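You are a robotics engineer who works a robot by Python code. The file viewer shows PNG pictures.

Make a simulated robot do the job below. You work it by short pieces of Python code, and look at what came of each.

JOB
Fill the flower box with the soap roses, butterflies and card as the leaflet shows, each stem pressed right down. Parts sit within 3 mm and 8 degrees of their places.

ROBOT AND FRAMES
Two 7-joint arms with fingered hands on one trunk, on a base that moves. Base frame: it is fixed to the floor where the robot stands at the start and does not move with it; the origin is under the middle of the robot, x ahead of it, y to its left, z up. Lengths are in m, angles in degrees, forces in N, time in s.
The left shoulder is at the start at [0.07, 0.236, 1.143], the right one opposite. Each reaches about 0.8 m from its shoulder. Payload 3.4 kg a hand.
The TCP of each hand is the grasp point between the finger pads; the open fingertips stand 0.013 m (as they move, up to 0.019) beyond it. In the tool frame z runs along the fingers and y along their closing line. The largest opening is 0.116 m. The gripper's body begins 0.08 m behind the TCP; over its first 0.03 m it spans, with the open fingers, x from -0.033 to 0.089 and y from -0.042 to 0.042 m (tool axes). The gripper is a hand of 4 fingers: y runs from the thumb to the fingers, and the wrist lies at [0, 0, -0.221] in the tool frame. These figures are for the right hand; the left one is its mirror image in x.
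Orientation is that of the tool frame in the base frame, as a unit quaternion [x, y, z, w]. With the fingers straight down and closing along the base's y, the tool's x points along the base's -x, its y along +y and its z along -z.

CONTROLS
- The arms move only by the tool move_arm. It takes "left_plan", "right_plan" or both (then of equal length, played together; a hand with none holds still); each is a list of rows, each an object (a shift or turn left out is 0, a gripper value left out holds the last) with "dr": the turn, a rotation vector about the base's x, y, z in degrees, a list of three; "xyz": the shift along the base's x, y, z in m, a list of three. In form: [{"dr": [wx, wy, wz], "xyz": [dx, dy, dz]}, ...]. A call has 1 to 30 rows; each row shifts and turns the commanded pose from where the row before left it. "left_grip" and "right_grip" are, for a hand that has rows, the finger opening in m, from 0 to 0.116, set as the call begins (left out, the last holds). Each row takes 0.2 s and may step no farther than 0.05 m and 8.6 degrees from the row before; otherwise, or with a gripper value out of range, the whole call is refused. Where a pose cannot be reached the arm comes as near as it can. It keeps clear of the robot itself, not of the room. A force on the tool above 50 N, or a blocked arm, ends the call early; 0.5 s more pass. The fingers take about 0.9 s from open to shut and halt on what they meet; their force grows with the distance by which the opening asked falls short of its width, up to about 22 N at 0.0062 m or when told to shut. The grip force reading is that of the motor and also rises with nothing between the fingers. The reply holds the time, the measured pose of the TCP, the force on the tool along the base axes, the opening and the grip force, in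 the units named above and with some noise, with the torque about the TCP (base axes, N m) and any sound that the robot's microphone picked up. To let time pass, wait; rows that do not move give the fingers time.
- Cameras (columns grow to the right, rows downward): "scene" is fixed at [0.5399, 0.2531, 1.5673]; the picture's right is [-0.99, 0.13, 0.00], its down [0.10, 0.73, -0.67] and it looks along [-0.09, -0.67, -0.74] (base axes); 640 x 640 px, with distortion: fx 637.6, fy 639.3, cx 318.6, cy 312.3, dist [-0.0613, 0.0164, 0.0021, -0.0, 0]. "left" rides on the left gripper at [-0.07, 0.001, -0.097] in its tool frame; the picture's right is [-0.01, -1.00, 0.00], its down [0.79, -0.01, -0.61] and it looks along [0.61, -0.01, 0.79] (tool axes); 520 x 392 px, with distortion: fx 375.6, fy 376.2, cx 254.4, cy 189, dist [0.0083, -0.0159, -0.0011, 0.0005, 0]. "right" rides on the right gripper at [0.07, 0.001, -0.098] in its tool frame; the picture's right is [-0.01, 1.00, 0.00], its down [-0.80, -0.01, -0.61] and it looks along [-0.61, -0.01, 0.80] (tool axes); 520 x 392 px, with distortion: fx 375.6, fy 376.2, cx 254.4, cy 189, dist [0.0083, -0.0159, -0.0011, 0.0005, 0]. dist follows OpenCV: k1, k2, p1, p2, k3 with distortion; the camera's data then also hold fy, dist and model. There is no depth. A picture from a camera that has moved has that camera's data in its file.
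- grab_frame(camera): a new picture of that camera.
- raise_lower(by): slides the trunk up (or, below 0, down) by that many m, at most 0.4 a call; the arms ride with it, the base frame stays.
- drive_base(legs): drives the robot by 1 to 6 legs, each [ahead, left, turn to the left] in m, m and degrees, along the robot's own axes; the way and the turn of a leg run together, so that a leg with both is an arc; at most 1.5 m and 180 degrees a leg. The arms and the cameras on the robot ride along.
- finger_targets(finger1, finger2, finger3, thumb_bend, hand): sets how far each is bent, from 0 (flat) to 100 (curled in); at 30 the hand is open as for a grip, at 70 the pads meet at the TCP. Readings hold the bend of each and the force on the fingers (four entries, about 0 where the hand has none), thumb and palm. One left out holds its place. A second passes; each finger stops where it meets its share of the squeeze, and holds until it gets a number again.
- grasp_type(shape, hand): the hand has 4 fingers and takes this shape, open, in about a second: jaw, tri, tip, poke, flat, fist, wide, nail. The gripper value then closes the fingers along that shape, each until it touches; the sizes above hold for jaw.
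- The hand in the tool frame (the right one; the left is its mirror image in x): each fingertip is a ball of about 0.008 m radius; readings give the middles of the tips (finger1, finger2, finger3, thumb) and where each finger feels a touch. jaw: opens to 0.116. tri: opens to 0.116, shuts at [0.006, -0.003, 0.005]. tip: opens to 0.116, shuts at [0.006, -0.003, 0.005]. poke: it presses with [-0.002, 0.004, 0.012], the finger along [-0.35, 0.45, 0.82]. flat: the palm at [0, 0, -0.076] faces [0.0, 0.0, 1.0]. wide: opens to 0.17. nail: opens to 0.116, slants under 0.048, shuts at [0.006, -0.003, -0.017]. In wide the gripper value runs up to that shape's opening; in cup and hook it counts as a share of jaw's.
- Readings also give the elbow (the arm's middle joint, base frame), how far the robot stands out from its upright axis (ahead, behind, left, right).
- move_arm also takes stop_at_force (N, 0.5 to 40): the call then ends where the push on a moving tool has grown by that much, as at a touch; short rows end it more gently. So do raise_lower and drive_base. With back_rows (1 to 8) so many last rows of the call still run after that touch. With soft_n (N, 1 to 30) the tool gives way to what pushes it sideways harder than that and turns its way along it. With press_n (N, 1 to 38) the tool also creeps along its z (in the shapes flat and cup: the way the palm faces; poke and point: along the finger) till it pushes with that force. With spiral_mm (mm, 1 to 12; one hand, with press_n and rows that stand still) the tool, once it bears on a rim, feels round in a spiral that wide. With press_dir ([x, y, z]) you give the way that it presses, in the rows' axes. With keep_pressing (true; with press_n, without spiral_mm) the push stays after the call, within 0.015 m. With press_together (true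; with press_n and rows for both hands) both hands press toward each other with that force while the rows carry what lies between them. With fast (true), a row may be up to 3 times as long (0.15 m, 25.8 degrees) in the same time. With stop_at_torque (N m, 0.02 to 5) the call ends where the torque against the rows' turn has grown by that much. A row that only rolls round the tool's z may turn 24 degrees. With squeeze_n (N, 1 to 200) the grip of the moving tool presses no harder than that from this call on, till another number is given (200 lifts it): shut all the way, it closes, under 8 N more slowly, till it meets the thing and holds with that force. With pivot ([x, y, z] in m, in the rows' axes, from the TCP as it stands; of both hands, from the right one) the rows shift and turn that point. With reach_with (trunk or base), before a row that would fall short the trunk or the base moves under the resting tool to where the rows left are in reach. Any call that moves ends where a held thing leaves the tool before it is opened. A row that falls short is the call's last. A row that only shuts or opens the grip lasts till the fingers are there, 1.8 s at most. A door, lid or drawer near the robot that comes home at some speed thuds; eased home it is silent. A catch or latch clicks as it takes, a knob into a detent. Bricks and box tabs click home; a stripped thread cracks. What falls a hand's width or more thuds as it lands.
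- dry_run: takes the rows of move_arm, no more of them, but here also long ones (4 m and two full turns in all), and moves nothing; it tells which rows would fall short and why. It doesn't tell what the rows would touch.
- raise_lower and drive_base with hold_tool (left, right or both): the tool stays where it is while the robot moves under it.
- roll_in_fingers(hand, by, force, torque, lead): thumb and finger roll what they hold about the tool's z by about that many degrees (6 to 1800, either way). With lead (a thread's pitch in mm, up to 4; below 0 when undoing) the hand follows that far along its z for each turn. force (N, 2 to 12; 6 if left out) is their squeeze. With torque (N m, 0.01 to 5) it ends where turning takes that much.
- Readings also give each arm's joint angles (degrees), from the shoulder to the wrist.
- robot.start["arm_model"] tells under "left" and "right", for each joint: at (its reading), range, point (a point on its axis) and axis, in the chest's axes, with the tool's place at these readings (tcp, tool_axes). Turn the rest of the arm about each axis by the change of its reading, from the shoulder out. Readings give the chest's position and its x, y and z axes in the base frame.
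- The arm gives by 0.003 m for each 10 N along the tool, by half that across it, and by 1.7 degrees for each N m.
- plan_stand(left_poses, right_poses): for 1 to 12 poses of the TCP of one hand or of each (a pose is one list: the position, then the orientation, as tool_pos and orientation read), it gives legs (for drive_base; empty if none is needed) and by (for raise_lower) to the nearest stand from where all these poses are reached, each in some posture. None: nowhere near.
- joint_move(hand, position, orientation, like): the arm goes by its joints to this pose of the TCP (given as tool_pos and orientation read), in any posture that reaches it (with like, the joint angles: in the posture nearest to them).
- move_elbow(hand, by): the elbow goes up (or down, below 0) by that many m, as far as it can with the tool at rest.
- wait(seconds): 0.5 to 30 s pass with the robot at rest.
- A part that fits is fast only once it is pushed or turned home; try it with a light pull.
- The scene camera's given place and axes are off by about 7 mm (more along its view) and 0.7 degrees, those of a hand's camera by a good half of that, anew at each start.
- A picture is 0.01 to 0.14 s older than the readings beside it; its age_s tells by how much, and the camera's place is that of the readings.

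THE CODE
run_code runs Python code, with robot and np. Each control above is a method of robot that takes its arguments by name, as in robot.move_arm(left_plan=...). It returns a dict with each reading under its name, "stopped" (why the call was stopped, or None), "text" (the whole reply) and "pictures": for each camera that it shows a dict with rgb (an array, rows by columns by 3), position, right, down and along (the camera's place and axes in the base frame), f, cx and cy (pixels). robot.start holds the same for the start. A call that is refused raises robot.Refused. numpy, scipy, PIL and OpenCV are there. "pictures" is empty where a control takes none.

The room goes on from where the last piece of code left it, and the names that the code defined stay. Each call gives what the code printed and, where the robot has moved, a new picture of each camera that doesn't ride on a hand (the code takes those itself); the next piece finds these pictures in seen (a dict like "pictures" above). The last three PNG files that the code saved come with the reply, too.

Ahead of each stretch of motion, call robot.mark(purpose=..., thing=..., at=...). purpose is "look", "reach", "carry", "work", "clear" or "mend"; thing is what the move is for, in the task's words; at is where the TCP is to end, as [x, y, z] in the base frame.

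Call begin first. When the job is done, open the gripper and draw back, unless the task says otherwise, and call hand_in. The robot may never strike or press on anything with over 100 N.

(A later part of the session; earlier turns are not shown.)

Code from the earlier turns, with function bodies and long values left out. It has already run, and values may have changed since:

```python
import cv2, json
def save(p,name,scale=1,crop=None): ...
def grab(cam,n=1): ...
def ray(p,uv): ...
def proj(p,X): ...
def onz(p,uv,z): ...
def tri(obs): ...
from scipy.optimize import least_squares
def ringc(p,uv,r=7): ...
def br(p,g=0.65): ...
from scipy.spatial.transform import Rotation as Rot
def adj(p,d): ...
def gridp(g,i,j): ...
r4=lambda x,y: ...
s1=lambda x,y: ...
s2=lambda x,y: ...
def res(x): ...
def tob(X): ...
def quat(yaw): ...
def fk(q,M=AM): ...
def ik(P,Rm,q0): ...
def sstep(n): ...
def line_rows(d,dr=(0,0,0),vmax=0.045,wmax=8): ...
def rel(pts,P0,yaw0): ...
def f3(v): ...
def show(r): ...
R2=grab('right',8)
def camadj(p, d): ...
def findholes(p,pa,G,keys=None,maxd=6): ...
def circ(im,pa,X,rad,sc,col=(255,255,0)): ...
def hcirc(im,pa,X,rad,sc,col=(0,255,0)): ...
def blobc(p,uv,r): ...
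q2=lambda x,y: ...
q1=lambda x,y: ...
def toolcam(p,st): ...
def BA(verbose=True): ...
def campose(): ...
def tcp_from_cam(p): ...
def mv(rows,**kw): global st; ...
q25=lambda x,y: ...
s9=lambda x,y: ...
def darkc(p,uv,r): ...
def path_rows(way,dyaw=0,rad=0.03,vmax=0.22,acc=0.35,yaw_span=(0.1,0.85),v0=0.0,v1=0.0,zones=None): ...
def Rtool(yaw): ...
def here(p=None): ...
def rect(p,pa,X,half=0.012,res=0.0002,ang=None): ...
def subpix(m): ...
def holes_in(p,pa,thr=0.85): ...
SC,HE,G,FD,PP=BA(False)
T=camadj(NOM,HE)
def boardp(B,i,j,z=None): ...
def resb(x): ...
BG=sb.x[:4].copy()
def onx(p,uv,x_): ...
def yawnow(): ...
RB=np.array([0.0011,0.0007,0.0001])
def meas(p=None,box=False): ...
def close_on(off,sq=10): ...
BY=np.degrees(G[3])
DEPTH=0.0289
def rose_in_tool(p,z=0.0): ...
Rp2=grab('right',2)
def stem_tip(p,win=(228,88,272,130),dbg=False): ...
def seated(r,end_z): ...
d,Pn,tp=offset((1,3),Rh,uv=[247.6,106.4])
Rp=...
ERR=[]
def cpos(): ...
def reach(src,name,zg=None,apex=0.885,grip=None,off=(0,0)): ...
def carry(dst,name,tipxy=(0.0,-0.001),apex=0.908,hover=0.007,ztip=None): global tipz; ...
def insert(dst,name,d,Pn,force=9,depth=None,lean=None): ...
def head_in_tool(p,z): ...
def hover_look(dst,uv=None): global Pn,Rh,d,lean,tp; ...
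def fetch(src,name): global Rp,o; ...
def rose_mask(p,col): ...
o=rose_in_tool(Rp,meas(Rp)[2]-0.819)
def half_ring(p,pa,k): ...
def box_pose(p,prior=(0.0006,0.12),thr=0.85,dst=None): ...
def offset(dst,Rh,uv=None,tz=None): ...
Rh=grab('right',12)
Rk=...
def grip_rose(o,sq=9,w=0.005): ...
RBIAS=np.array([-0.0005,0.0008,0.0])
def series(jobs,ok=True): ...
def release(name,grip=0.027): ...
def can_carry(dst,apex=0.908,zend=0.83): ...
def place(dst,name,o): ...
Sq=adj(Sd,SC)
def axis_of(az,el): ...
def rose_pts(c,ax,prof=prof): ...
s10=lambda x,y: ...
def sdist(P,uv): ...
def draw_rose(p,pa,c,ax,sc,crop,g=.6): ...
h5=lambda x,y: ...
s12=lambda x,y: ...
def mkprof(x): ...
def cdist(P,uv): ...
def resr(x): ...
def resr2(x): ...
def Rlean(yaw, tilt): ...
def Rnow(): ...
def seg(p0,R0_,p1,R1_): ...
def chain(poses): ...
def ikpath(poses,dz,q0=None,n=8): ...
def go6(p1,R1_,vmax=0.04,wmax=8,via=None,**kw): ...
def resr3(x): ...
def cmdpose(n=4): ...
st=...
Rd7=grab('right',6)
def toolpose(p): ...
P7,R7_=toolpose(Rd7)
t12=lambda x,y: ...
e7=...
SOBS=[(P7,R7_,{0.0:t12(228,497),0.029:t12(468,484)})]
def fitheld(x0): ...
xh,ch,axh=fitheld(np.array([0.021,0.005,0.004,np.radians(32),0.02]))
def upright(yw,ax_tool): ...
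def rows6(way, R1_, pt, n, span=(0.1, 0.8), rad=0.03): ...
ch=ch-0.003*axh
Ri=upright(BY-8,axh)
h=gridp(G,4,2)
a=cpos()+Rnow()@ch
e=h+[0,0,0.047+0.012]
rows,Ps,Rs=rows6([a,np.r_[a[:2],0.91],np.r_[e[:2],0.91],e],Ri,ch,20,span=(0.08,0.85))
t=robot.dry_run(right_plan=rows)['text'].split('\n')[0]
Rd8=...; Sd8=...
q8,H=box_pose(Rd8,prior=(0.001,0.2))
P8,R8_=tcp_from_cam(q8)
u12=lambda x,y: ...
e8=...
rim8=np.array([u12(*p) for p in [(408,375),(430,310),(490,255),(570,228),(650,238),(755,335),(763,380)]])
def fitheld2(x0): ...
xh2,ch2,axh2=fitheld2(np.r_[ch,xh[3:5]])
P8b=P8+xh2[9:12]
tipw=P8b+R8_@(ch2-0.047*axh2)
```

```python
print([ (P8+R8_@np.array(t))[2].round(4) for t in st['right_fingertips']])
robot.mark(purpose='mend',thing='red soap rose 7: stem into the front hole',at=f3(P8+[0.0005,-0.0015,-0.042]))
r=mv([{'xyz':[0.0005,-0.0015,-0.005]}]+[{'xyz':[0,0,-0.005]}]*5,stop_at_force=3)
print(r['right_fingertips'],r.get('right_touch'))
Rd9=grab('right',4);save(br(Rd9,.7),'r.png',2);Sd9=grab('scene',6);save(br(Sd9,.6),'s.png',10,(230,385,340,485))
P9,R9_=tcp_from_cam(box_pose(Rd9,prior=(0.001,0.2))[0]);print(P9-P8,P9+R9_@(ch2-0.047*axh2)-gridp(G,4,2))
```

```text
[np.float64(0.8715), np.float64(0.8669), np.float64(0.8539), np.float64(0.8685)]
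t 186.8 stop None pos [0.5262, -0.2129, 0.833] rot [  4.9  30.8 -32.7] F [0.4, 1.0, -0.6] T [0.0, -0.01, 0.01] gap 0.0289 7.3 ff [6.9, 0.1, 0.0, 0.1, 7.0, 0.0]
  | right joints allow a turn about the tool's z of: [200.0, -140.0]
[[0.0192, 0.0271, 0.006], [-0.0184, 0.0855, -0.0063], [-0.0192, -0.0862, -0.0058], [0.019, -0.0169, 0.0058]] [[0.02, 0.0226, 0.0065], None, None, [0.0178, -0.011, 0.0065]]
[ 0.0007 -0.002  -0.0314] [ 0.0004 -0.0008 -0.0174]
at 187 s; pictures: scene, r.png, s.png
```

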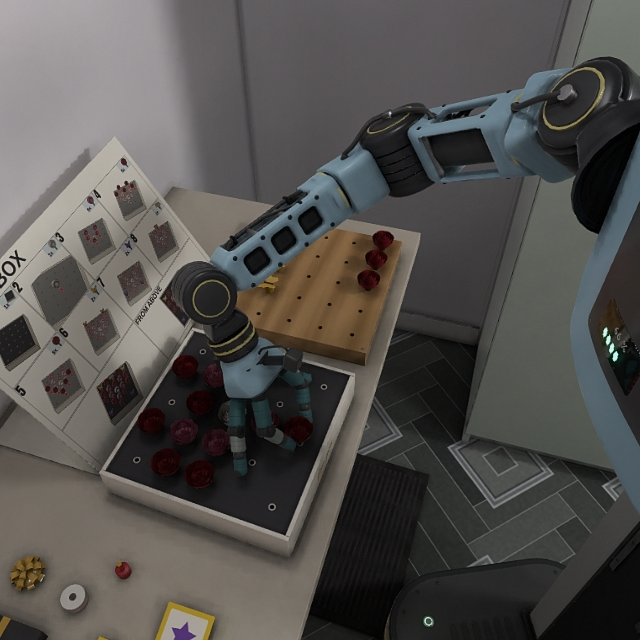

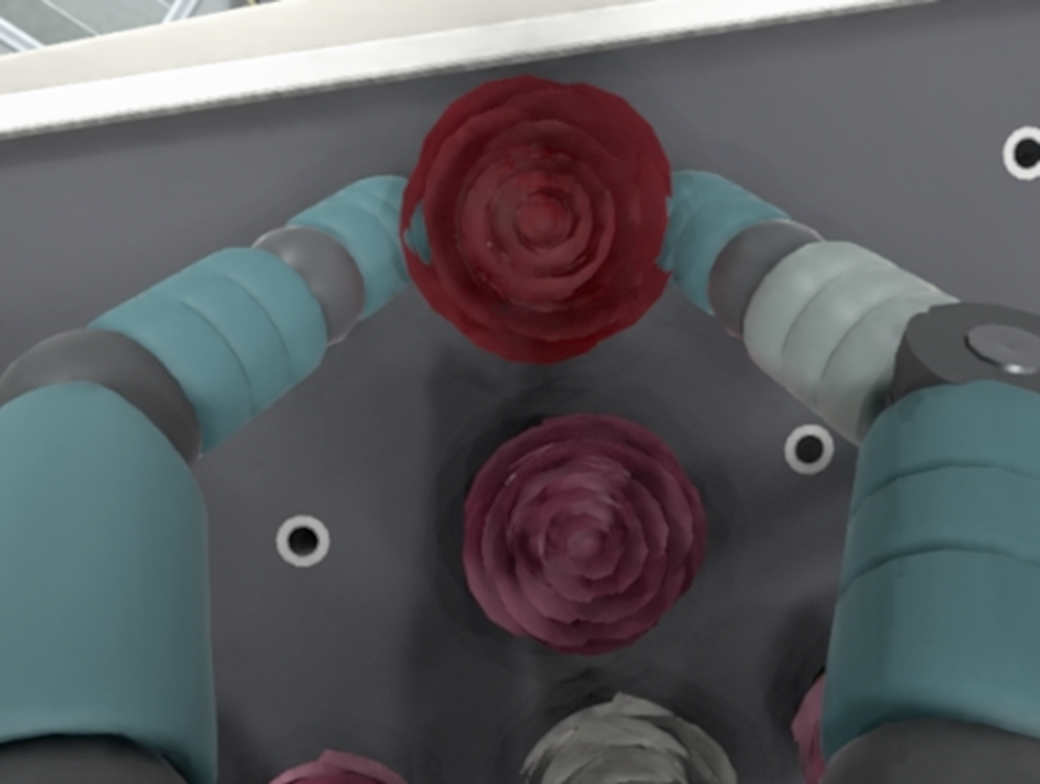

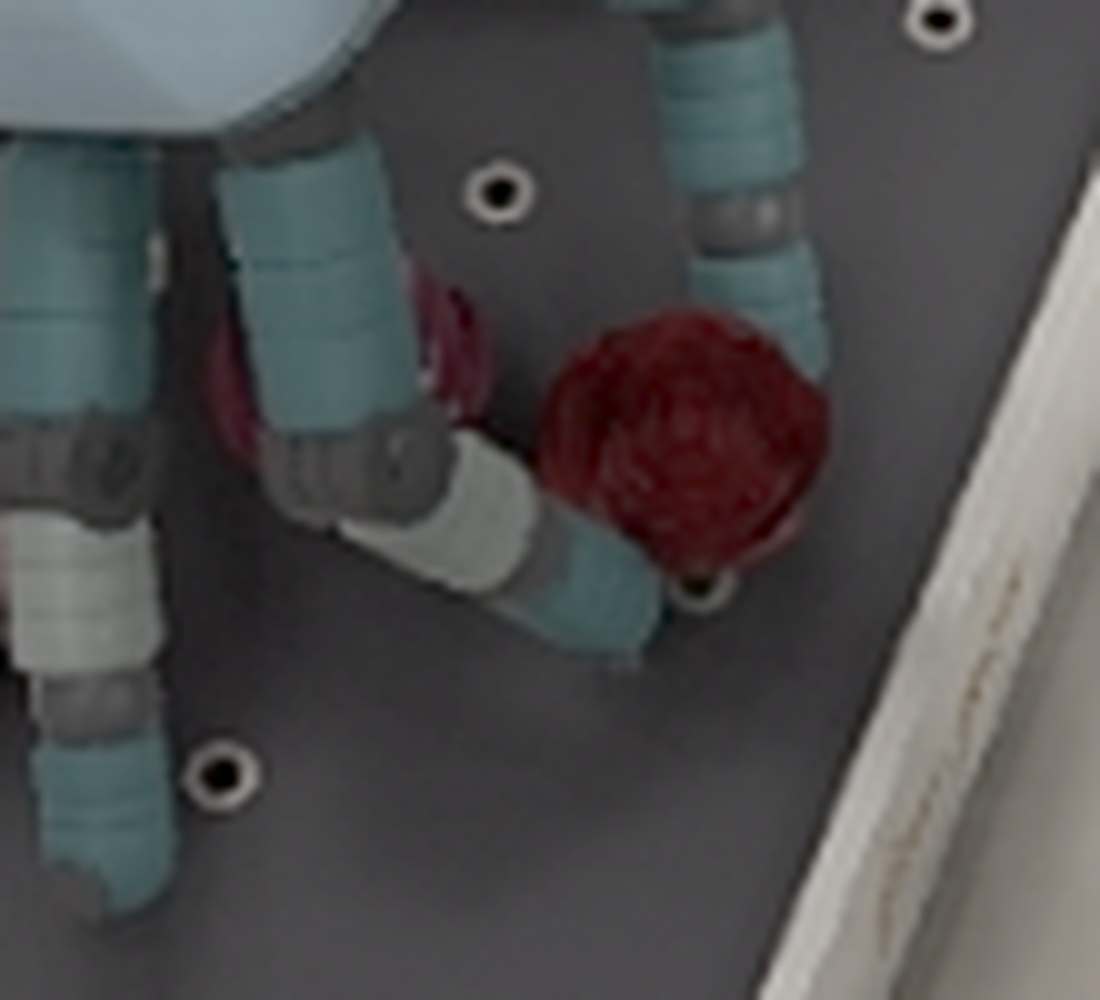

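```python
pt=np.array([0.019,0.005,0.0062]);Rr=Rnow();p0=cpos();c0=p0+Rr@pt
angs=np.cumsum([0,3,6,6,5,4,0,0,0,0]);dz=np.cumsum([0,0,-.001,-.0015,-.0015,-.002,-.003,-.003,-.003,-.002])
Rs=[Rr@Rot.from_euler('y',-a_,degrees=True).as_matrix() for a_ in angs];Ps=[c0+[0,0,z]-R@pt for z,R in zip(dz,Rs)]
print([round((p+R@np.array(st['right_fingertips'][2]))[2],4) for p,R in zip(Ps,Rs)],Rs[-1][:,2])
rows=[seg(Ps[i],Rs[i],Ps[i+1],Rs[i+1]) for i in range(len(angs)-1)]
t=robot.dry_run(right_plan=rows)['text'].split('\n')[0];print(t)
robot.mark(purpose='work',thing='red soap rose 7: press the stem down',at=f3(Ps[-2]))
r=mv(rows,stop_at_force=8)
print(r['right_fingertips'],r.get('right_touch'))
Rd10=grab('right',4);save(br(Rd10,.7),'r.png',2);Sd10=grab('scene',6);save(br(Sd10,.6),'s.png',10,(230,385,340,485))
P10,R10=tcp_from_cam(box_pose(Rd10,prior=(0.001,0.2))[0]);print((P10+R10@pt)-(P9+R9_@pt))
```

```text
[np.float64(0.8232), np.float64(0.8252), np.float64(0.8284), np.float64(0.831), np.float64(0.833), np.float64(0.8338), np.float64(0.8308), np.float64(0.8278), np.float64(0.8248), np.float64(0.8228)] [-0.0562  0.1283 -0.9901]
every row is in reach
t 189.1 stop None pos [0.525, -0.2125, 0.8276] rot [  4.3   7.5 -34.7] F [-1.4, 0.2, 1.4] T [0.05, -0.02, -0.02] gap 0.0259 5.6 ff [5.5, 0.0, 0.0, 0.0, 5.0, 0.0]
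  | right joints allow a turn about the tool's z of: [240.0, -160.0] / heard: snap
[[0.019, 0.0261, 0.0057], [-0.0184, 0.0855, -0.0063], [-0.0192, -0.0862, -0.0058], [0.0192, -0.0156, 0.0058]] [[0.0195, 0.0201, 0.0046], None, None, [0.0188, -0.0112, 0.0038]]
[-0.0004  0.001  -0.0144]
at 189 s; pictures: scene, r.png, s.png
```

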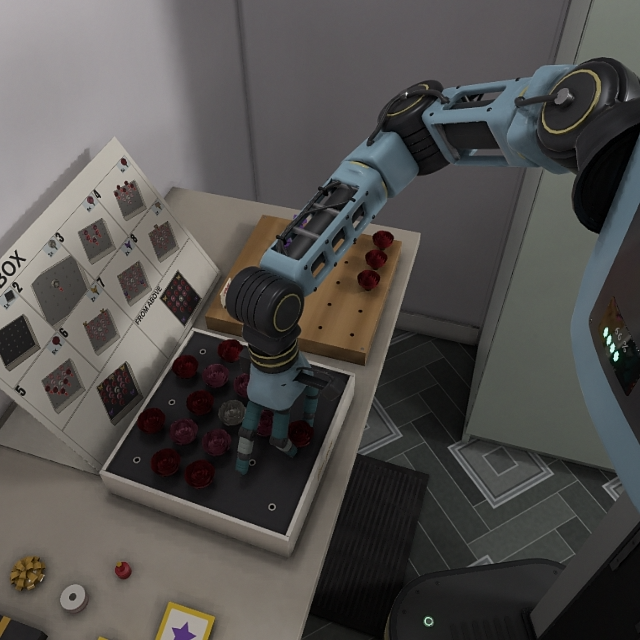

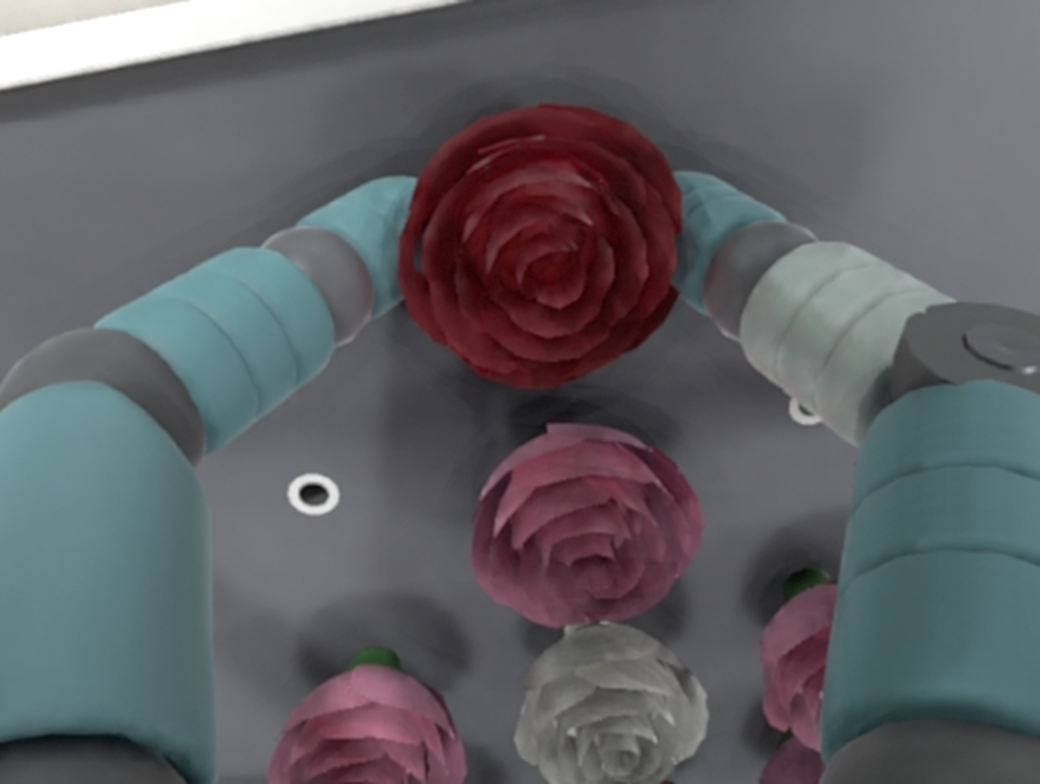

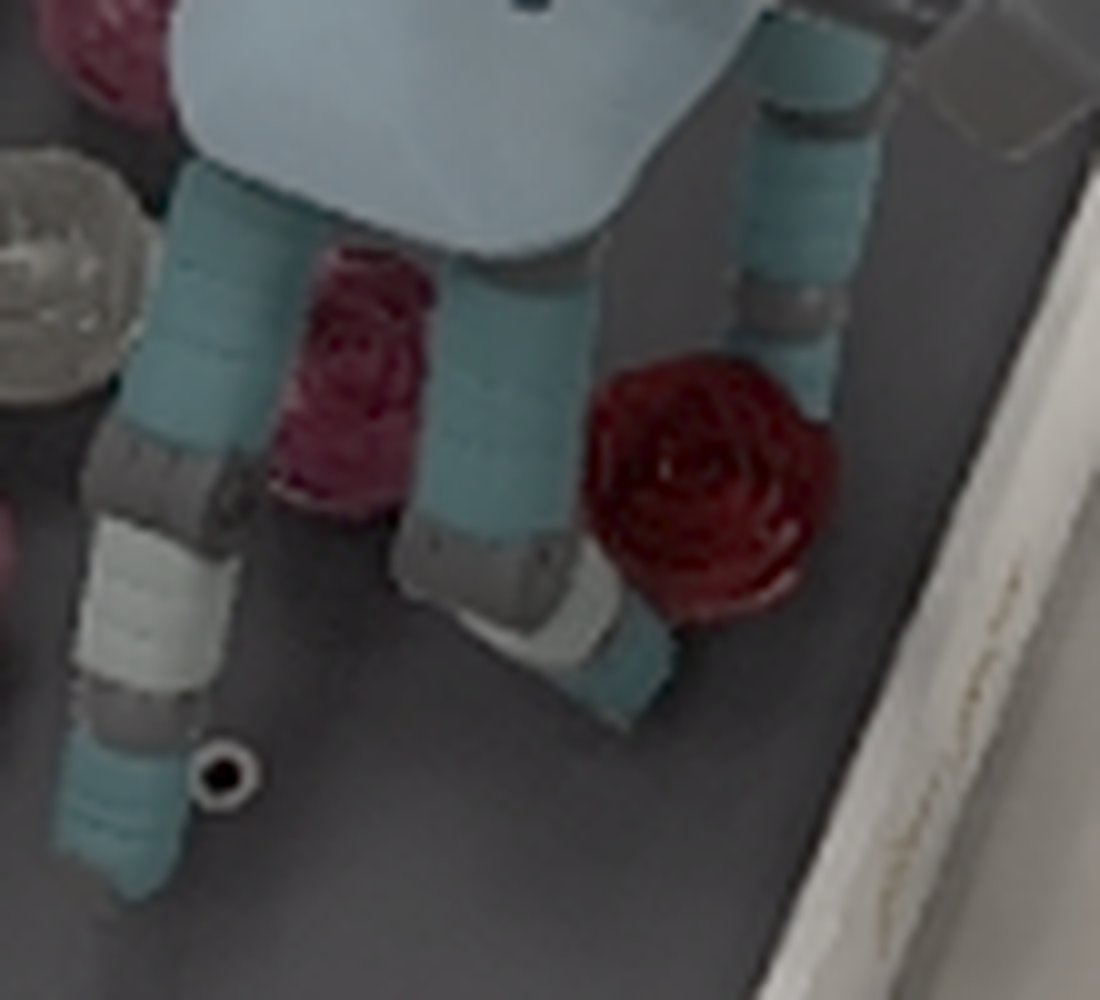

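```python
robot.mark(purpose='clear',thing='red soap rose 7',at=[0.515,-0.225,0.89])
r=robot.finger_targets(finger1=48,thumb_bend=54,hand='right');st=r;show(r);print(r['right_fingertips'],r['right_bend'])
if max(r['right_finger forces'])<1:
    a=cpos();R1_=Rtool(BY);b=np.r_[gridp(G,4,2)[:2],0.89]
    Rr=Rnow();rv=Rot.from_matrix(R1_@Rr.T).as_rotvec()
    fr=[(0,0),(0.12,0),(0.36,0),(0.62,0.15),(0.84,0.5),(0.96,0.85),(1,1)]
    Ps=[np.r_[a[:2]+(b-a)[:2]*w,a[2]+(b-a)[2]*u] for u,w in fr];Rs=[Rot.from_rotvec(rv*w).as_matrix()@Rr for u,w in fr]
    r=mv([seg(Ps[i],Rs[i],Ps[i+1],Rs[i+1]) for i in range(len(fr)-1)])
    r=robot.grasp_type(shape='jaw',hand='right');st=r;show(r);print(r['right_fingertips'])
    Rd11=grab('right',4);Sd11=grab('scene',6)
    q,H=box_pose(Rd11);pa=camadj(q,HE);im=cv2.resize(br(Rd11,.7),None,fx=2.5,fy=2.5,interpolation=cv2.INTER_CUBIC)
    for k in [(4,2),(3,2),(2,2),(2,1),(2,3)]:
        hcirc(im,pa,gridp(G,*k)+[0,0,0.022],0.019,2.5,(255,255,0));hcirc(im,pa,gridp(G,*k)+[0,0,0.031],0.003,2.5,(0,255,255))
    save(im,'r.png')
```

```text
t 190.2 stop None pos [0.5247, -0.2128, 0.8272] rot [  4.2   7.4 -34.7] F [-0.2, 0.1, -0.4] T [-0.04, -0.03, -0.03] gap 0.0568 0.0 ff [0.0, 0.0, 0.1, 0.1, 0.1, 0.0]
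[[0.0194, 0.04, 0.0048], [-0.0184, 0.0855, -0.0063], [-0.0192, -0.0862, -0.0058], [0.0194, -0.0323, 0.0047]] [48.0, 8.0, 7.0, 54.0]
t 191.9 stop None pos [0.5141, -0.1962, 0.8904] rot [ -0.1  -0.4 -27.3] F [1.1, 0.4, 0.2] T [-0.01, 0.01, -0.03] gap 0.0565 0.0 ff [0.0, 0.0, 0.0, 0.0, 0.0, 0.1]
  | right joints allow a turn about the tool's z of: [210.0, -170.0]
t 192.8 stop None pos [0.514, -0.1961, 0.8904] rot [ -0.1  -0.4 -27.2] F [0.2, 0.5, -0.1] T [0.02, 0.02, 0.02] gap 0.1158 0.1 ff [0.0, 0.1, 0.1, 0.0, 0.1, 0.0]
[[0.0192, 0.0657, 0.0056], [-0.0192, 0.067, 0.0042], [-0.0193, -0.0671, 0.0047], [0.0193, -0.0651, 0.0049]]
at 193 s; pictures: scene, r.png
```

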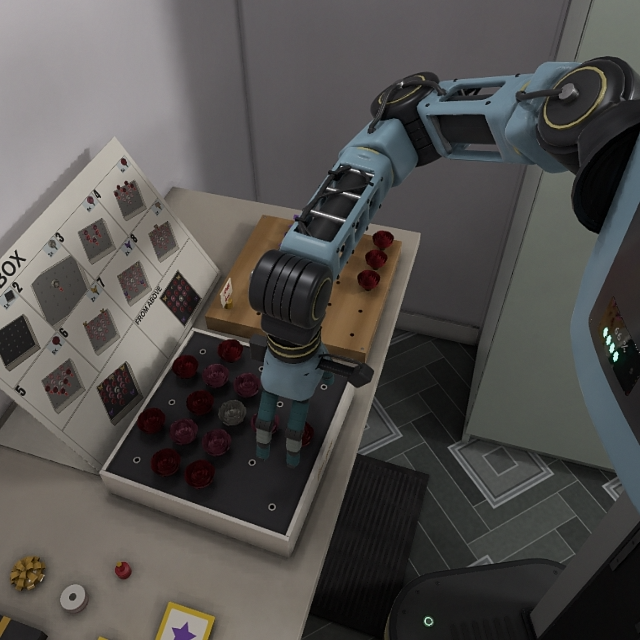

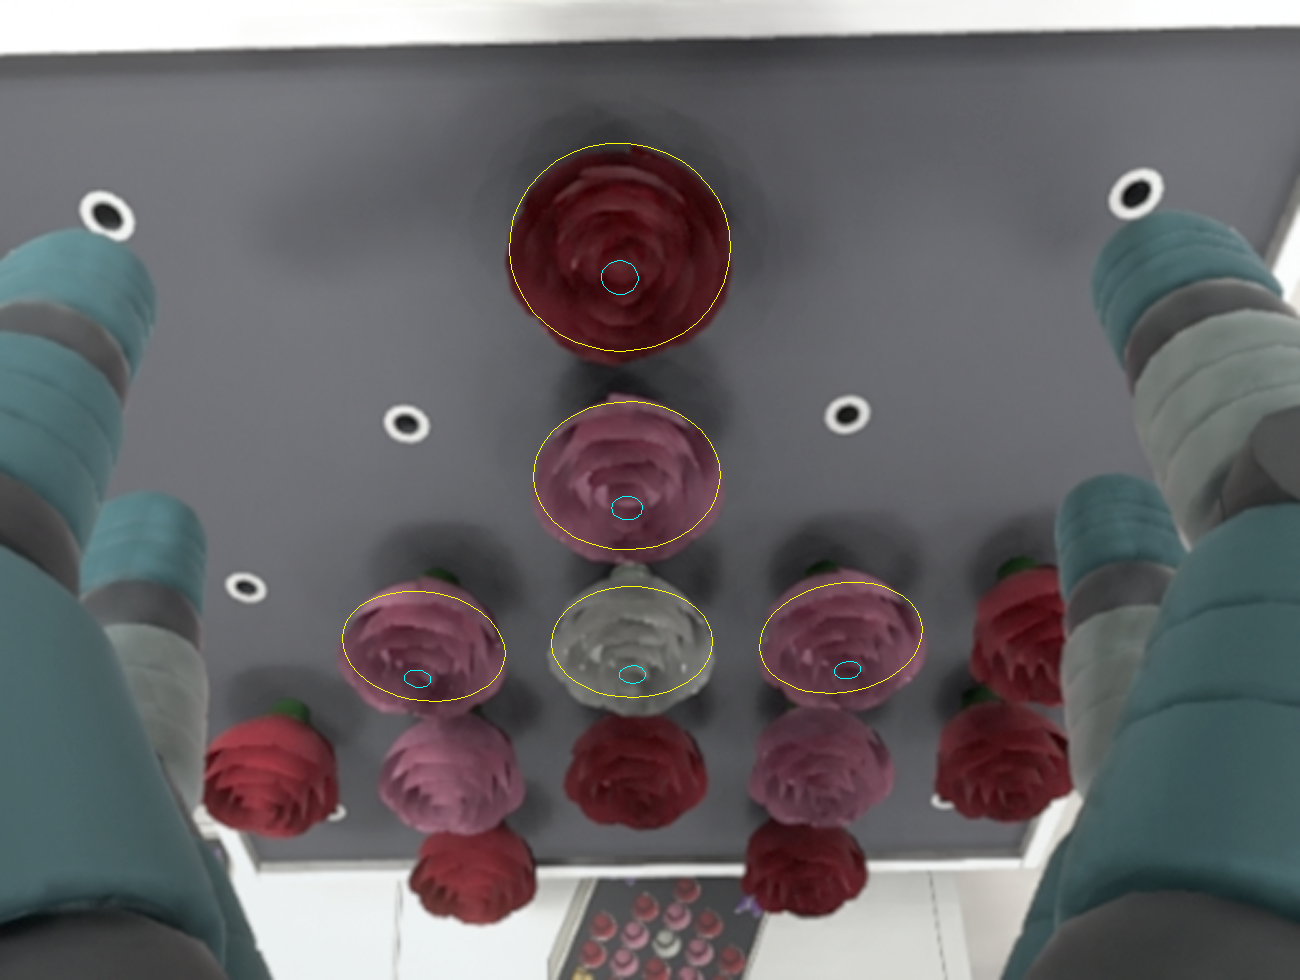

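```python
BYB=np.degrees(BG[2])
for src,dst in [((4,2),(2,4)),((4,3),(3,1)),((4,4),(3,3)),((1,1),(0,0)),((1,2),(0,4)),((1,4),(4,0)),((1,3),(4,4)),((0,0),(0,2))]:
    b=boardp(BG,*src,0.81);h=gridp(G,*dst)+[0,0,.012]
    print(src,dst,robot.dry_run(right_plan=chain([(b+[0,0,.07],Rtool(BYB)),(b,Rtool(BYB)),(b+[0,0,.09],Rtool(BYB)),(h+[0,0,.08],Rtool(BY)),(h,Rtool(BY))]))['text'].split('\n')[0])
print(st['right_joint angles'],st['chest position'])
```

```text
(4, 2) (2, 4) every row is in reach
(4, 3) (3, 1) every row is in reach
(4, 4) (3, 3) every row is in reach
(1, 1) (0, 0) every row is in reach
(1, 2) (0, 4) every row is in reach
(1, 4) (4, 0) every row is in reach
(1, 3) (4, 4) every row is in reach
(0, 0) (0, 2) every row is in reach
[38.6, 59.2, -63.2, 122.6, 59.0, -87.1, -4.8] [0.1527, 0.0188, 1.2605]
at 193 s; pictures: scene
```

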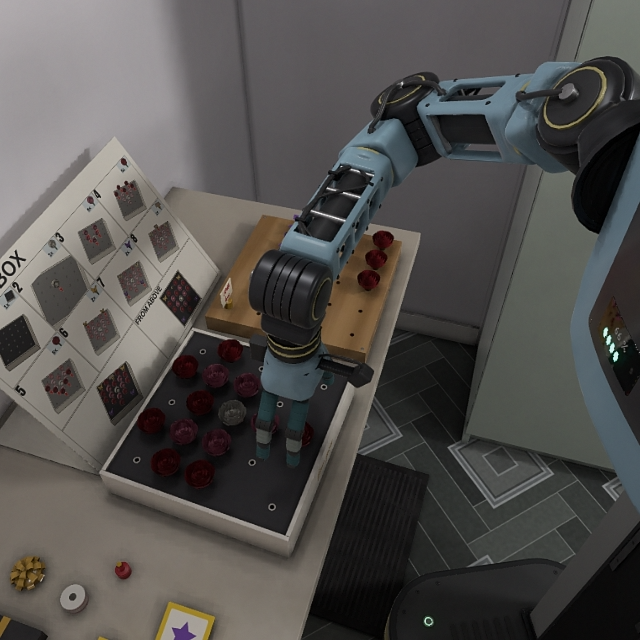

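```python
ZG=0.818
def reach(src,name,zg=None,apex=0.885,grip=None,off=(0,0),fix=None,yaw=None,endv=0.06):
    yaw=BYB if yaw is None else yaw
    a=cpos();b=boardp(BG,*src,zg or ZG)+Rtool(yaw)@np.array([off[0],off[1],0])
    robot.mark(purpose='reach',thing=name,at=f3(b));c=b+RBIAS
    if a[2]>apex-0.01: way,rad=[a,[c[0],c[1],apex-0.005],c],[(0.05,0.028)]
    else: way,rad=[a,[a[0],a[1],apex],[c[0],c[1],apex-0.005],c],[(0.022,0.05),(0.05,0.028)]
    rows=path_rows(way,dyaw=yaw-yawnow(),rad=rad,zones=[(-0.02,0,endv)])
    if fix is not None:
        for q in rows[1:5]: q['dr']=f3(np.array(q['dr'])+np.array(fix)/4)
    t=robot.dry_run(right_plan=rows)['text'].split('\n')[0]
    assert 'every row' in t,t
    r=mv(rows,**({'right_grip':grip} if grip is not None else {}));e=meas()-c;ERR.append(('reach',src,e));print('rows',len(rows),'actual-cmd',e);return r
def fetch(src,name,**kw):
    global Rp,o,zoff
    r=reach(src,name,**kw);Rp=grab('right',2);z=meas(Rp)[2];o=rose_in_tool(Rp,z-0.819);zoff=ZG-z
    if o is None: print('no rose');return False
    o[0]+=0.0007;print('rose in tool',o,'z',z);return abs(o[2]-0.0195)<0.0012 and np.hypot(*o[:2])<0.005
def grip_rose(o,sq=9,w=0.005):
    d=Rtool(yawnow())@np.array([o[0],o[1],0]);d[2]=zoff if zoff<-0.001 else 0
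    if np.hypot(o[0],o[1])>0.0024 or d[2]<0:
        mv([{'xyz':f3(d)}]);d=d*0
    elif np.hypot(o[0],o[1])<0.001: d=d*0
    rows=[{'xyz':f3(d)}]+([{'xyz':[0,0,0]}]*2 if np.any(d) else [])
    r=mv(rows,right_grip=w,squeeze_n=sq);print(r['right_fingertips']);return r
def place(dst,name,o):
    global Rk
    if not can_carry(dst): return False
    r=grip_rose(o)
    if r['right_grip_force']<3: print('no grip');return False
    r=carry(dst,name,tipxy=(0.0005,-0.0005))
    if r['stopped']: print('carry stopped');save(br(grab('right',2),.8),'r.png',2);return False
    if not hover_look(dst): print('check hover');save(br(Rh,.8),'r.png',2);save(br(Rh,.8),'r2.png',8,(205,75,290,150));return False
    r=insert(dst,name,d,Pn,lean=lean)
    if not r['ok']: print('check insertion');save(br(grab('right',2),.8),'r.png',2);return False
    release(name);Rk=grab('right',2);return True
fx=np.degrees(Rot.from_matrix(Rtool(yawnow())@Rnow().T).as_rotvec());print(fx)
ok=fetch((4,2),'red soap rose 8',grip=0.027,fix=fx*[1,1,0]);save(br(Rp,.8),'r.png',2)
```

```text
[0.3035 0.2803 0.0005]
t 195.9 stop None pos [0.3647, -0.4897, 0.8175] rot [  0.2  -0.1 -24.1] F [-0.2, 0.4, -0.7] T [0.03, -0.01, 0.0] gap 0.0273 0.2 ff [0.0, 0.0, 0.0, 0.1, 0.0, 0.0]
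  | right joints allow a turn about the tool's z of: [230.0, -110.0]
rows 13 actual-cmd [ 0.0002 -0.0013 -0.0006]
rose in tool [ 0.001 -0.     0.019] z 0.8174088664685
at 196 s; pictures: scene, r.png
```

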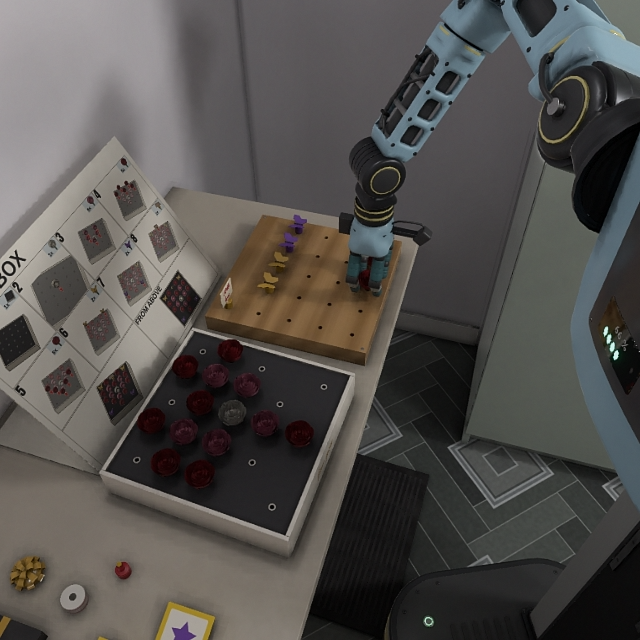

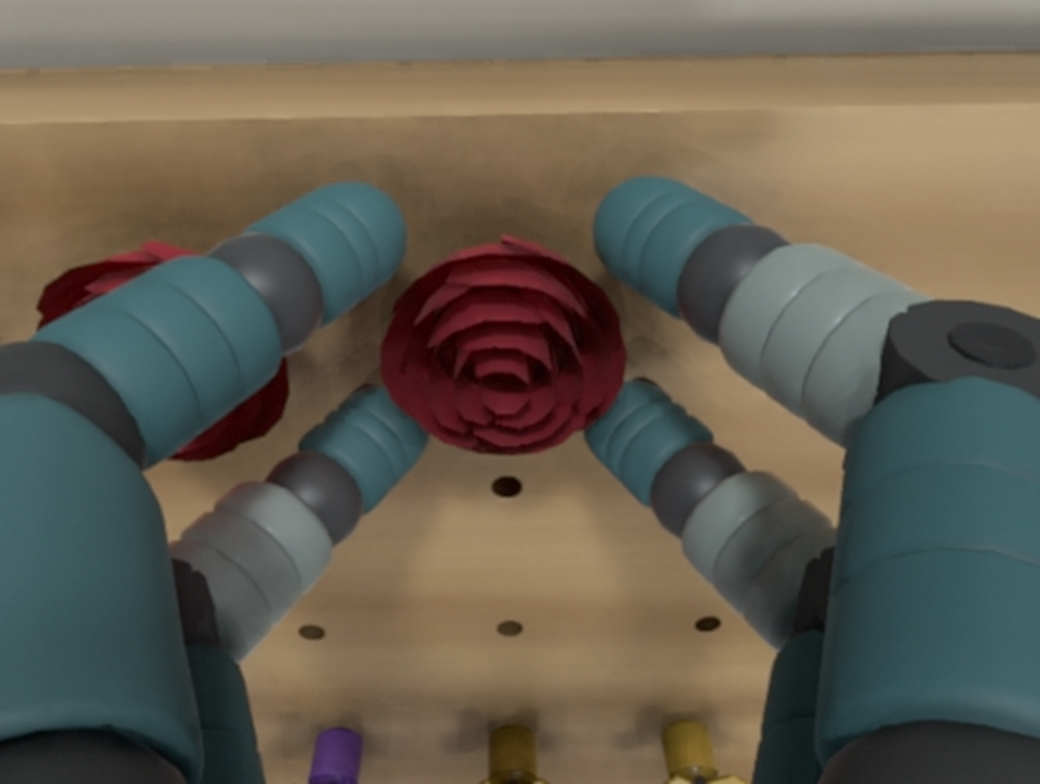

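```python
ok=series([((2,4),'red soap rose 8',(4,3),'red soap rose 9')],ok)
print(st['right_joint angles'],st['right_elbow'])
```

```text
== red soap rose 8 (2, 4)
(2, 4) every row is in reach
t 197.0 stop None pos [0.3644, -0.4898, 0.8179] rot [  0.1   0.  -24. ] F [0.5, 0.5, -0.5] T [-0.02, -0.03, -0.01] gap 0.0162 8.8 ff [6.3, 6.4, 8.8, 0.1, 4.9, 0.0]
  | right joints allow a turn about the tool's z of: [230.0, -110.0]
[[0.0193, 0.0132, 0.0032], [-0.0193, 0.0119, 0.0027], [-0.0188, -0.0137, 0.0043], [0.0195, -0.0131, 0.0023]]
t 200.2 stop None pos [0.5563, -0.3279, 0.8705] rot [  0.   -0.1 -26.9] F [-0.4, 0.5, 0.1] T [0.0, 0.03, 0.0] gap 0.0165 8.7 ff [7.9, 6.9, 9.3, 0.0, 6.0, 0.0]
  | right joints allow a turn about the tool's z of: [260.0, -140.0]
rows 13 tipz 0.0491 actual-cmd [0.001  0.0015 0.0013] [34.3, 70.6, -56.2, 106.6, 68.3, -75.9, -29.7]
holes [(2, 4)] TCP [ 0.5548 -0.3294  0.8702] tip [ 0.0011 -0.0009  0.0491] d [ 0.0008 -0.0001 -0.0085]
stem [248.4878 107.7833] 0.37 108 head [-0.001  -0.0013] lean [-0.0012  0.0009  0.    ]
t 202.8 stop stopped in row 9 (right hand): the force on the tool changed by as much as was asked; the commanded pose now lies on the row's line, as far along as the tool got pos [0.5569, -0.328, 0.8331] rot [  0.2  -0.2 -27. ] F [4.1, -0.6, 0.3] T [-0.01, -0.05, -0.03] gap 0.0166 9.1 ff [8.5, 8.6, 11.1, 0.0, 6.1, 0.0]
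  | right joints allow a turn about the tool's z of: [260.0, -140.0] / heard: snap / stopped in row 9 (right hand): the force on the tool changed by as much as was asked; the commanded pose now lies on the row's line, as far along as the tool got
expected end [ 0.5544 -0.3287  0.8327] got-expected [0.0016 0.0004 0.0002]
t 203.5 stop None pos [0.5538, -0.3287, 0.8326] rot [  0.2   0.1 -27. ] F [0.2, -0.7, -0.5] T [0.0, -0.01, 0.03] gap 0.0266 0.0 ff [0.1, 0.0, 0.1, 0.0, 0.0, 0.1]
  | right joints allow a turn about the tool's z of: [260.0, -140.0]
t 206.9 stop None pos [0.3418, -0.5373, 0.8198] rot [  0.2   0.3 -24.2] F [-0.1, -0.2, -0.8] T [0.05, 0.01, 0.0] gap 0.0262 0.1 ff [0.1, 0.0, 0.1, 0.0, 0.0, 0.0]
  | right joints allow a turn about the tool's z of: [250.0, -90.0]
rows 14 actual-cmd [-0.0006 -0.0005  0.0018]
rose in tool [-0.0017 -0.0002  0.0193] z 0.8198231661362283
[20.9, 106.5, -83.5, 102.3, 100.3, -27.6, -75.2] [0.2016, -0.4867, 1.3091]
at 207 s; pictures: scene, series.png
```

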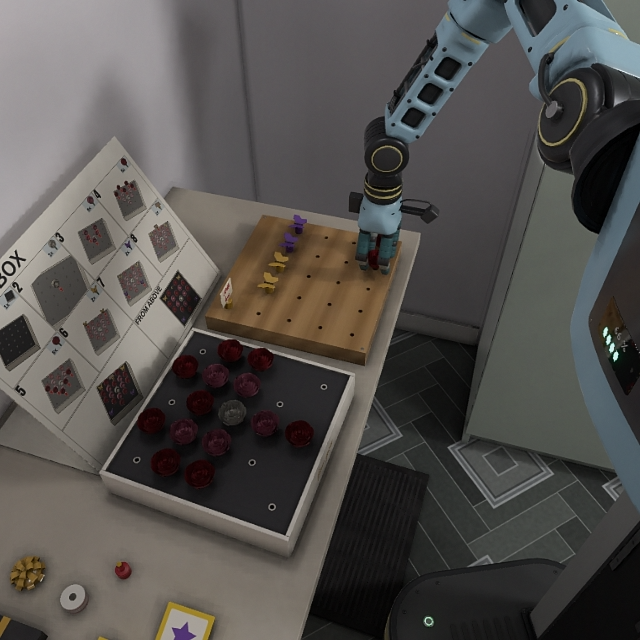

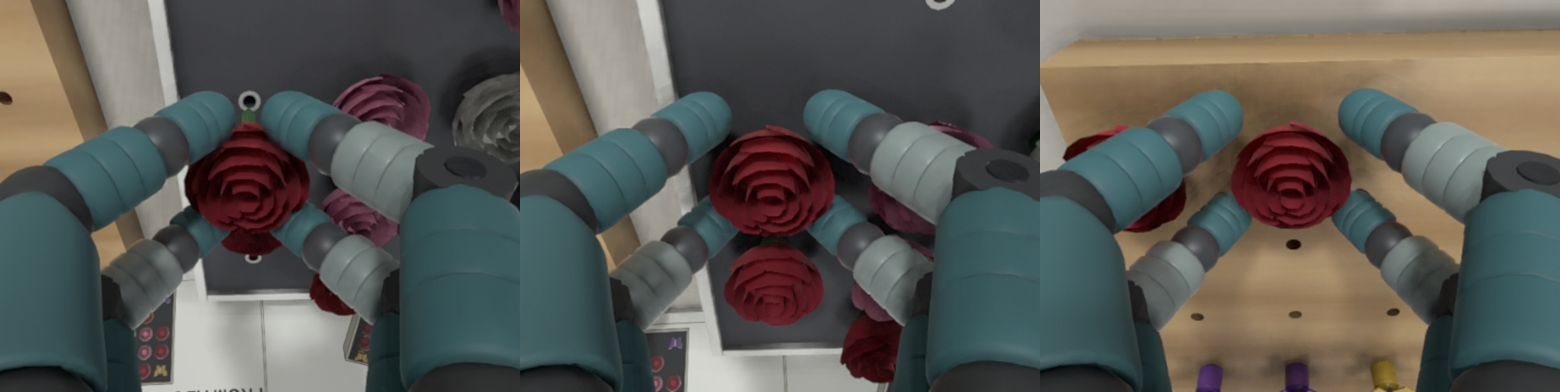

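```python
RBIAS=np.array([0.0,0.0008,-0.0005])
ok=series([((3,1),'red soap rose 9',(4,4),'red soap rose 10'),((3,3),'red soap rose 10',None,None)],ok)
print(st['right_joint angles'],st['right_elbow'])
```

```text
== red soap rose 9 (3, 1)
(3, 1) every row is in reach
t 207.4 stop None pos [0.3435, -0.538, 0.8184] rot [  0.2   0.3 -24.2] F [0.7, -0.7, -0.3] T [0.01, -0.02, 0.02] gap 0.0262 0.1 ff [0.0, 0.0, 0.0, 0.1, 0.0, 0.0]
  | right joints allow a turn about the tool's z of: [250.0, -90.0]
t 208.5 stop None pos [0.3435, -0.538, 0.8184] rot [  0.2   0.3 -24.2] F [-0.6, -0.6, -0.5] T [0.0, -0.01, 0.02] gap 0.011 6.6 ff [4.7, 5.2, 4.7, 0.0, 4.8, 0.1]
  | right joints allow a turn about the tool's z of: [250.0, -90.0]
[[0.0191, 0.0141, 0.0038], [-0.0192, 0.0138, 0.0039], [-0.0187, -0.0124, 0.005], [0.019, -0.0121, 0.0048]]
t 212.6 stop None pos [0.5785, -0.177, 0.8696] rot [  0.2  -0.2 -27.1] F [0.7, 0.6, 0.5] T [0.01, 0.01, -0.01] gap 0.0106 8.9 ff [9.7, 10.2, 10.6, 0.1, 7.1, 0.0]
  | right joints allow a turn about the tool's z of: [230.0, -160.0]
rows 17 tipz 0.0493 actual-cmd [0.0011 0.0003 0.0003] [37.6, 44.5, -56.7, 105.2, 54.3, -91.2, -13.6]
holes [(3, 3), (3, 1)] TCP [ 0.5782 -0.1767  0.8693] tip [0.0023 0.0002 0.0493] d [ 0.0009 -0.0009 -0.0074]
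stem [251.0038 104.7833] 0.34 137 head [-0.001 -0.   ] lean [-0.002   0.0012  0.    ]
t 215.2 stop stopped in row 9 (right hand): the force on the tool changed by as much as was asked; the commanded pose now lies on the row's line, as far along as the tool got pos [0.5779, -0.1772, 0.8339] rot [  0.1  -0.6 -27.1] F [1.3, -0.9, 4.3] T [0.0, -0.09, 0.02] gap 0.0109 9.3 ff [9.3, 11.0, 11.7, 0.1, 7.5, 0.1]
  | right joints allow a turn about the tool's z of: [230.0, -160.0] / heard: snap / stopped in row 9 (right hand): the force on the tool changed by as much as was asked; the commanded pose now lies on the row's line, as far along as the tool got
expected end [ 0.5771 -0.1764  0.8329] got-expected [-0.0003 -0.0005 -0.0001]
t 216.0 stop None pos [0.577, -0.1765, 0.8341] rot [  0.3   0.2 -27.2] F [-0.8, 0.3, -0.7] T [-0.01, 0.01, 0.0] gap 0.0267 0.1 ff [0.0, 0.0, 0.0, 0.1, 0.0, 0.1]
  | right joints allow a turn about the tool's z of: [230.0, -160.0]
t 220.2 stop None pos [0.3193, -0.5856, 0.8177] rot [  0.2   0.  -24.4] F [0.8, 0.0, -1.1] T [-0.03, -0.03, 0.01] gap 0.027 0.1 ff [0.0, 0.0, 0.0, 0.0, 0.0, 0.0]
  | right joints allow a turn about the tool's z of: [300.0, -80.0]
rows 18 actual-cmd [-0.0012 -0.0007  0.0004]
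rose in tool [-0.0011  0.0002  0.0193] z 0.8178752336860996
== red soap rose 10 (3, 3)
(3, 3) every row is in reach
t 221.3 stop None pos [0.3231, -0.585, 0.8182] rot [  0.2   0.  -24.4] F [0.3, -0.1, 0.6] T [0.01, 0.01, 0.02] gap 0.0141 8.5 ff [5.4, 9.3, 4.6, 0.0, 8.3, 0.0]
  | right joints allow a turn about the tool's z of: [300.0, -80.0]
[[0.0202, 0.009, 0.0025], [-0.0188, 0.0114, 0.0038], [-0.0189, -0.011, 0.0032], [0.0194, -0.0123, 0.0028]]
t 225.2 stop None pos [0.5342, -0.2641, 0.8683] rot [ -0.1  -0.1 -26.8] F [0.4, -0.2, 0.0] T [0.0, -0.01, 0.0] gap 0.0137 9.1 ff [1.3, 11.2, 2.8, 0.0, 12.1, 0.0]
  | right joints allow a turn about the tool's z of: [250.0, -150.0]
rows 16 tipz 0.0496 actual-cmd [-0.0008 -0.0014 -0.0012] [21.2, 61.9, -43.3, 115.3, 58.0, -85.0, -21.1]
holes [] TCP [ 0.531  -0.2667  0.8681] tip [ 0.0002 -0.0017  0.0496] d [ 0.0026  0.0043 -0.0061]
stem [246.823  109.2833] 0.34 73 head [-0.001  -0.0013] lean [-0.0009  0.0002  0.    ]
check hover
[21.2, 61.9, -43.3, 115.3, 58.0, -85.0, -21.1] [0.2901, -0.4461, 1.1298]
at 225 s; pictures: scene, series.png, r.png, r2.png
```

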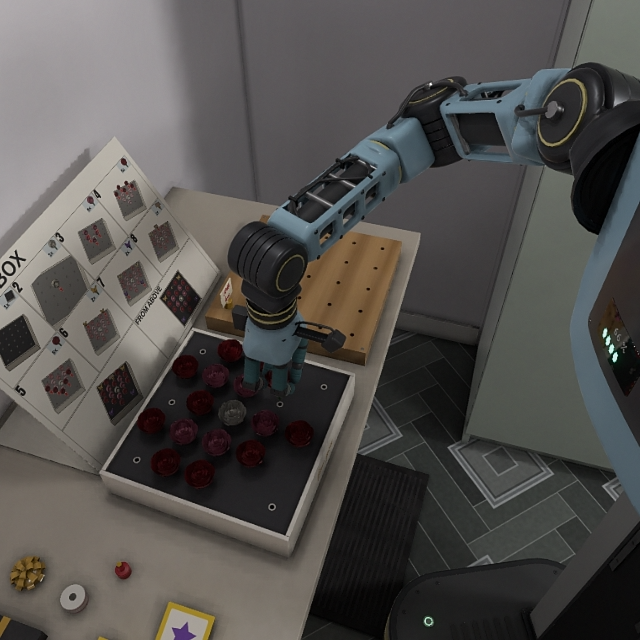

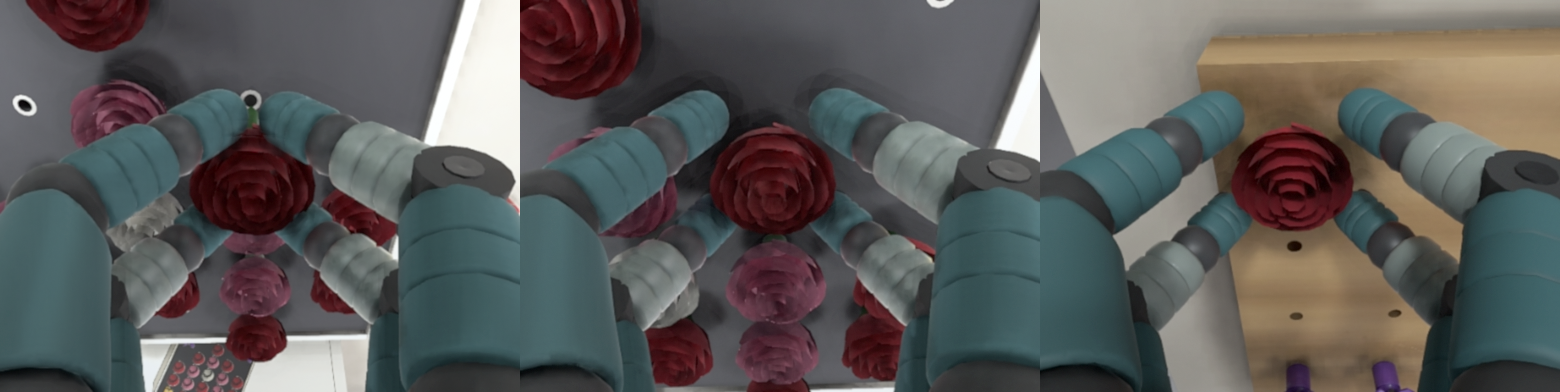

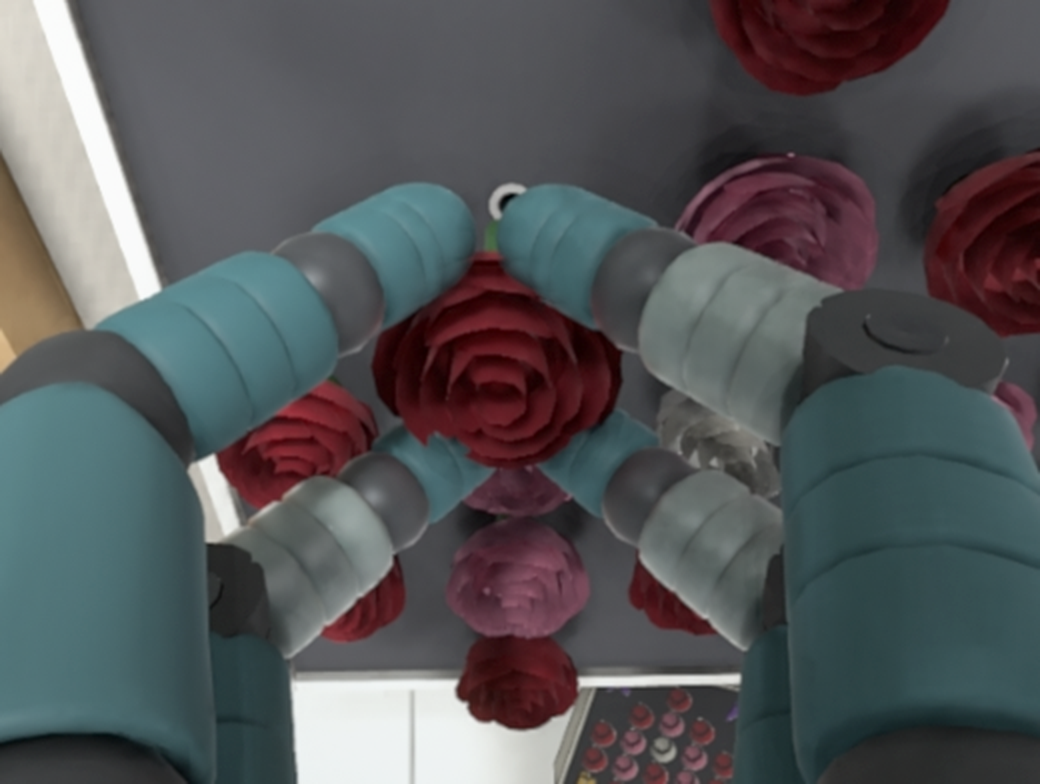

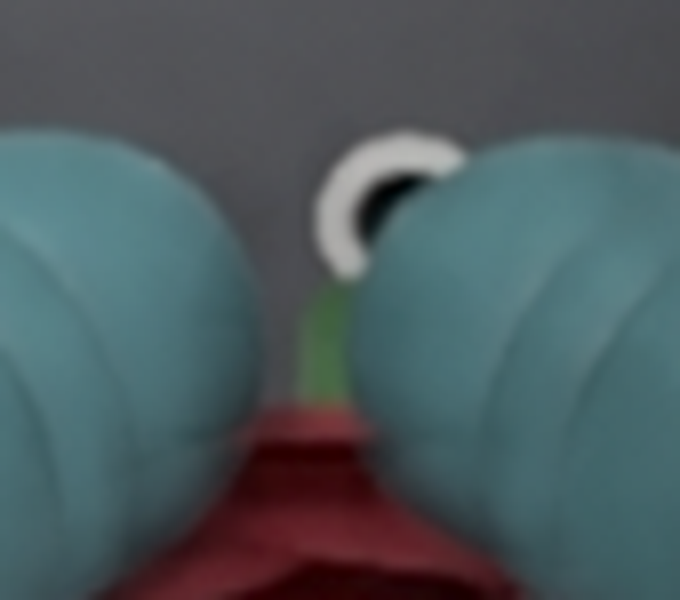

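```python
def manual_offset(dst,hole_uv,tip_uv,tz,p):
    f=lambda d:np.r_[d[:3]/.0007,d[3:]/np.radians(.12),(proj(camadj(adj(p,d),HE),gridp(G,*dst))-hole_uv)/.3]
    q=adj(p,least_squares(f,np.zeros(6),x_scale=.001).x);Pn,Rn=tcp_from_cam(q);tp=onz(T,tip_uv,tz);d=gridp(G,*dst)-(Pn+Rn@tp);print('TCP',Pn,'tip',tp,'d',d);return d,Pn,tp
print(proj(camadj(Rh,HE),gridp(G,3,3)))
d,Pn,tp=manual_offset((3,3),np.array([255.2,101.5]),[247.8,109.2],tipz,Rh)
lean=Rtool(BY)@np.r_[tp[:2]-[-0.001,-0.0013],0]*0.7
def insert(dst,name,d,Pn,force=9,depth=None,lean=None):
    depth=depth or DEPTH;lean=np.zeros(3) if lean is None else lean
    end=Pn+d+lean-[0,0,depth];robot.mark(purpose='work',thing=name+': press the stem down',at=f3(end))
    tot=-d[2]+depth+0.005;first=min(0.003,-d[2]*(0.5 if np.hypot(*d[:2])<0.0025 else 0.2));n=int(np.ceil((tot-first)/0.005))
    w=np.zeros(n);w[2:5]=1/3
    rows=[{'xyz':f3([d[0],d[1],-first])}]+[{'xyz':f3([lean[0]*k,lean[1]*k,-(tot-first)/n])} for k in w]
    r=mv(rows,stop_at_force=force);g=meas(box=True);print('expected end',end,'got-expected',g-end);r['ok']=('snap' in r['text']) and abs(g[2]-end[2])<0.002;return r
r=insert((3,3),'red soap rose 10',d,Pn,lean=lean)
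if r['ok']: release('red soap rose 10')
Rk=grab('right',2);save(br(Rk,.8),'r.png',2)
save(br(R2,.8),'b1.png',6,(0,50,200,150));save(br(Rp2,.8),'b2.png',6,(170,210,400,340))
```

```text
[258.4803 103.7033]
TCP [ 0.5323 -0.2659  0.8685] tip [ 0.0002 -0.0012  0.0496] d [ 0.0011  0.0031 -0.0064]
t 227.9 stop stopped in row 9 (right hand): the force on the tool changed by as much as was asked; the commanded pose now lies on the row's line, as far along as the tool got pos [0.5349, -0.2626, 0.8337] rot [ -0.1  -0.  -26.8] F [-2.1, -2.5, 3.5] T [0.03, 0.06, -0.04] gap 0.0142 9.6 ff [0.9, 11.7, 2.5, 0.0, 14.2, 0.0]
  | right joints allow a turn about the tool's z of: [250.0, -150.0] / heard: snap / stopped in row 9 (right hand): the force on the tool changed by as much as was asked; the commanded pose now lies on the row's line, as far along as the tool got
expected end [ 0.5326 -0.2624  0.8332] got-expected [ 0.0012 -0.001   0.0005]
t 228.9 stop None pos [0.5352, -0.2606, 0.8334] rot [  0.   -0.1 -26.8] F [0.2, 0.2, 0.1] T [-0.03, 0.0, 0.01] gap 0.0293 0.0 ff [0.1, 0.1, 0.1, 0.0, 0.0, 0.1]
  | right joints allow a turn about the tool's z of: [250.0, -150.0]
at 229 s; pictures: scene, r.png, b1.png, b2.png
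```

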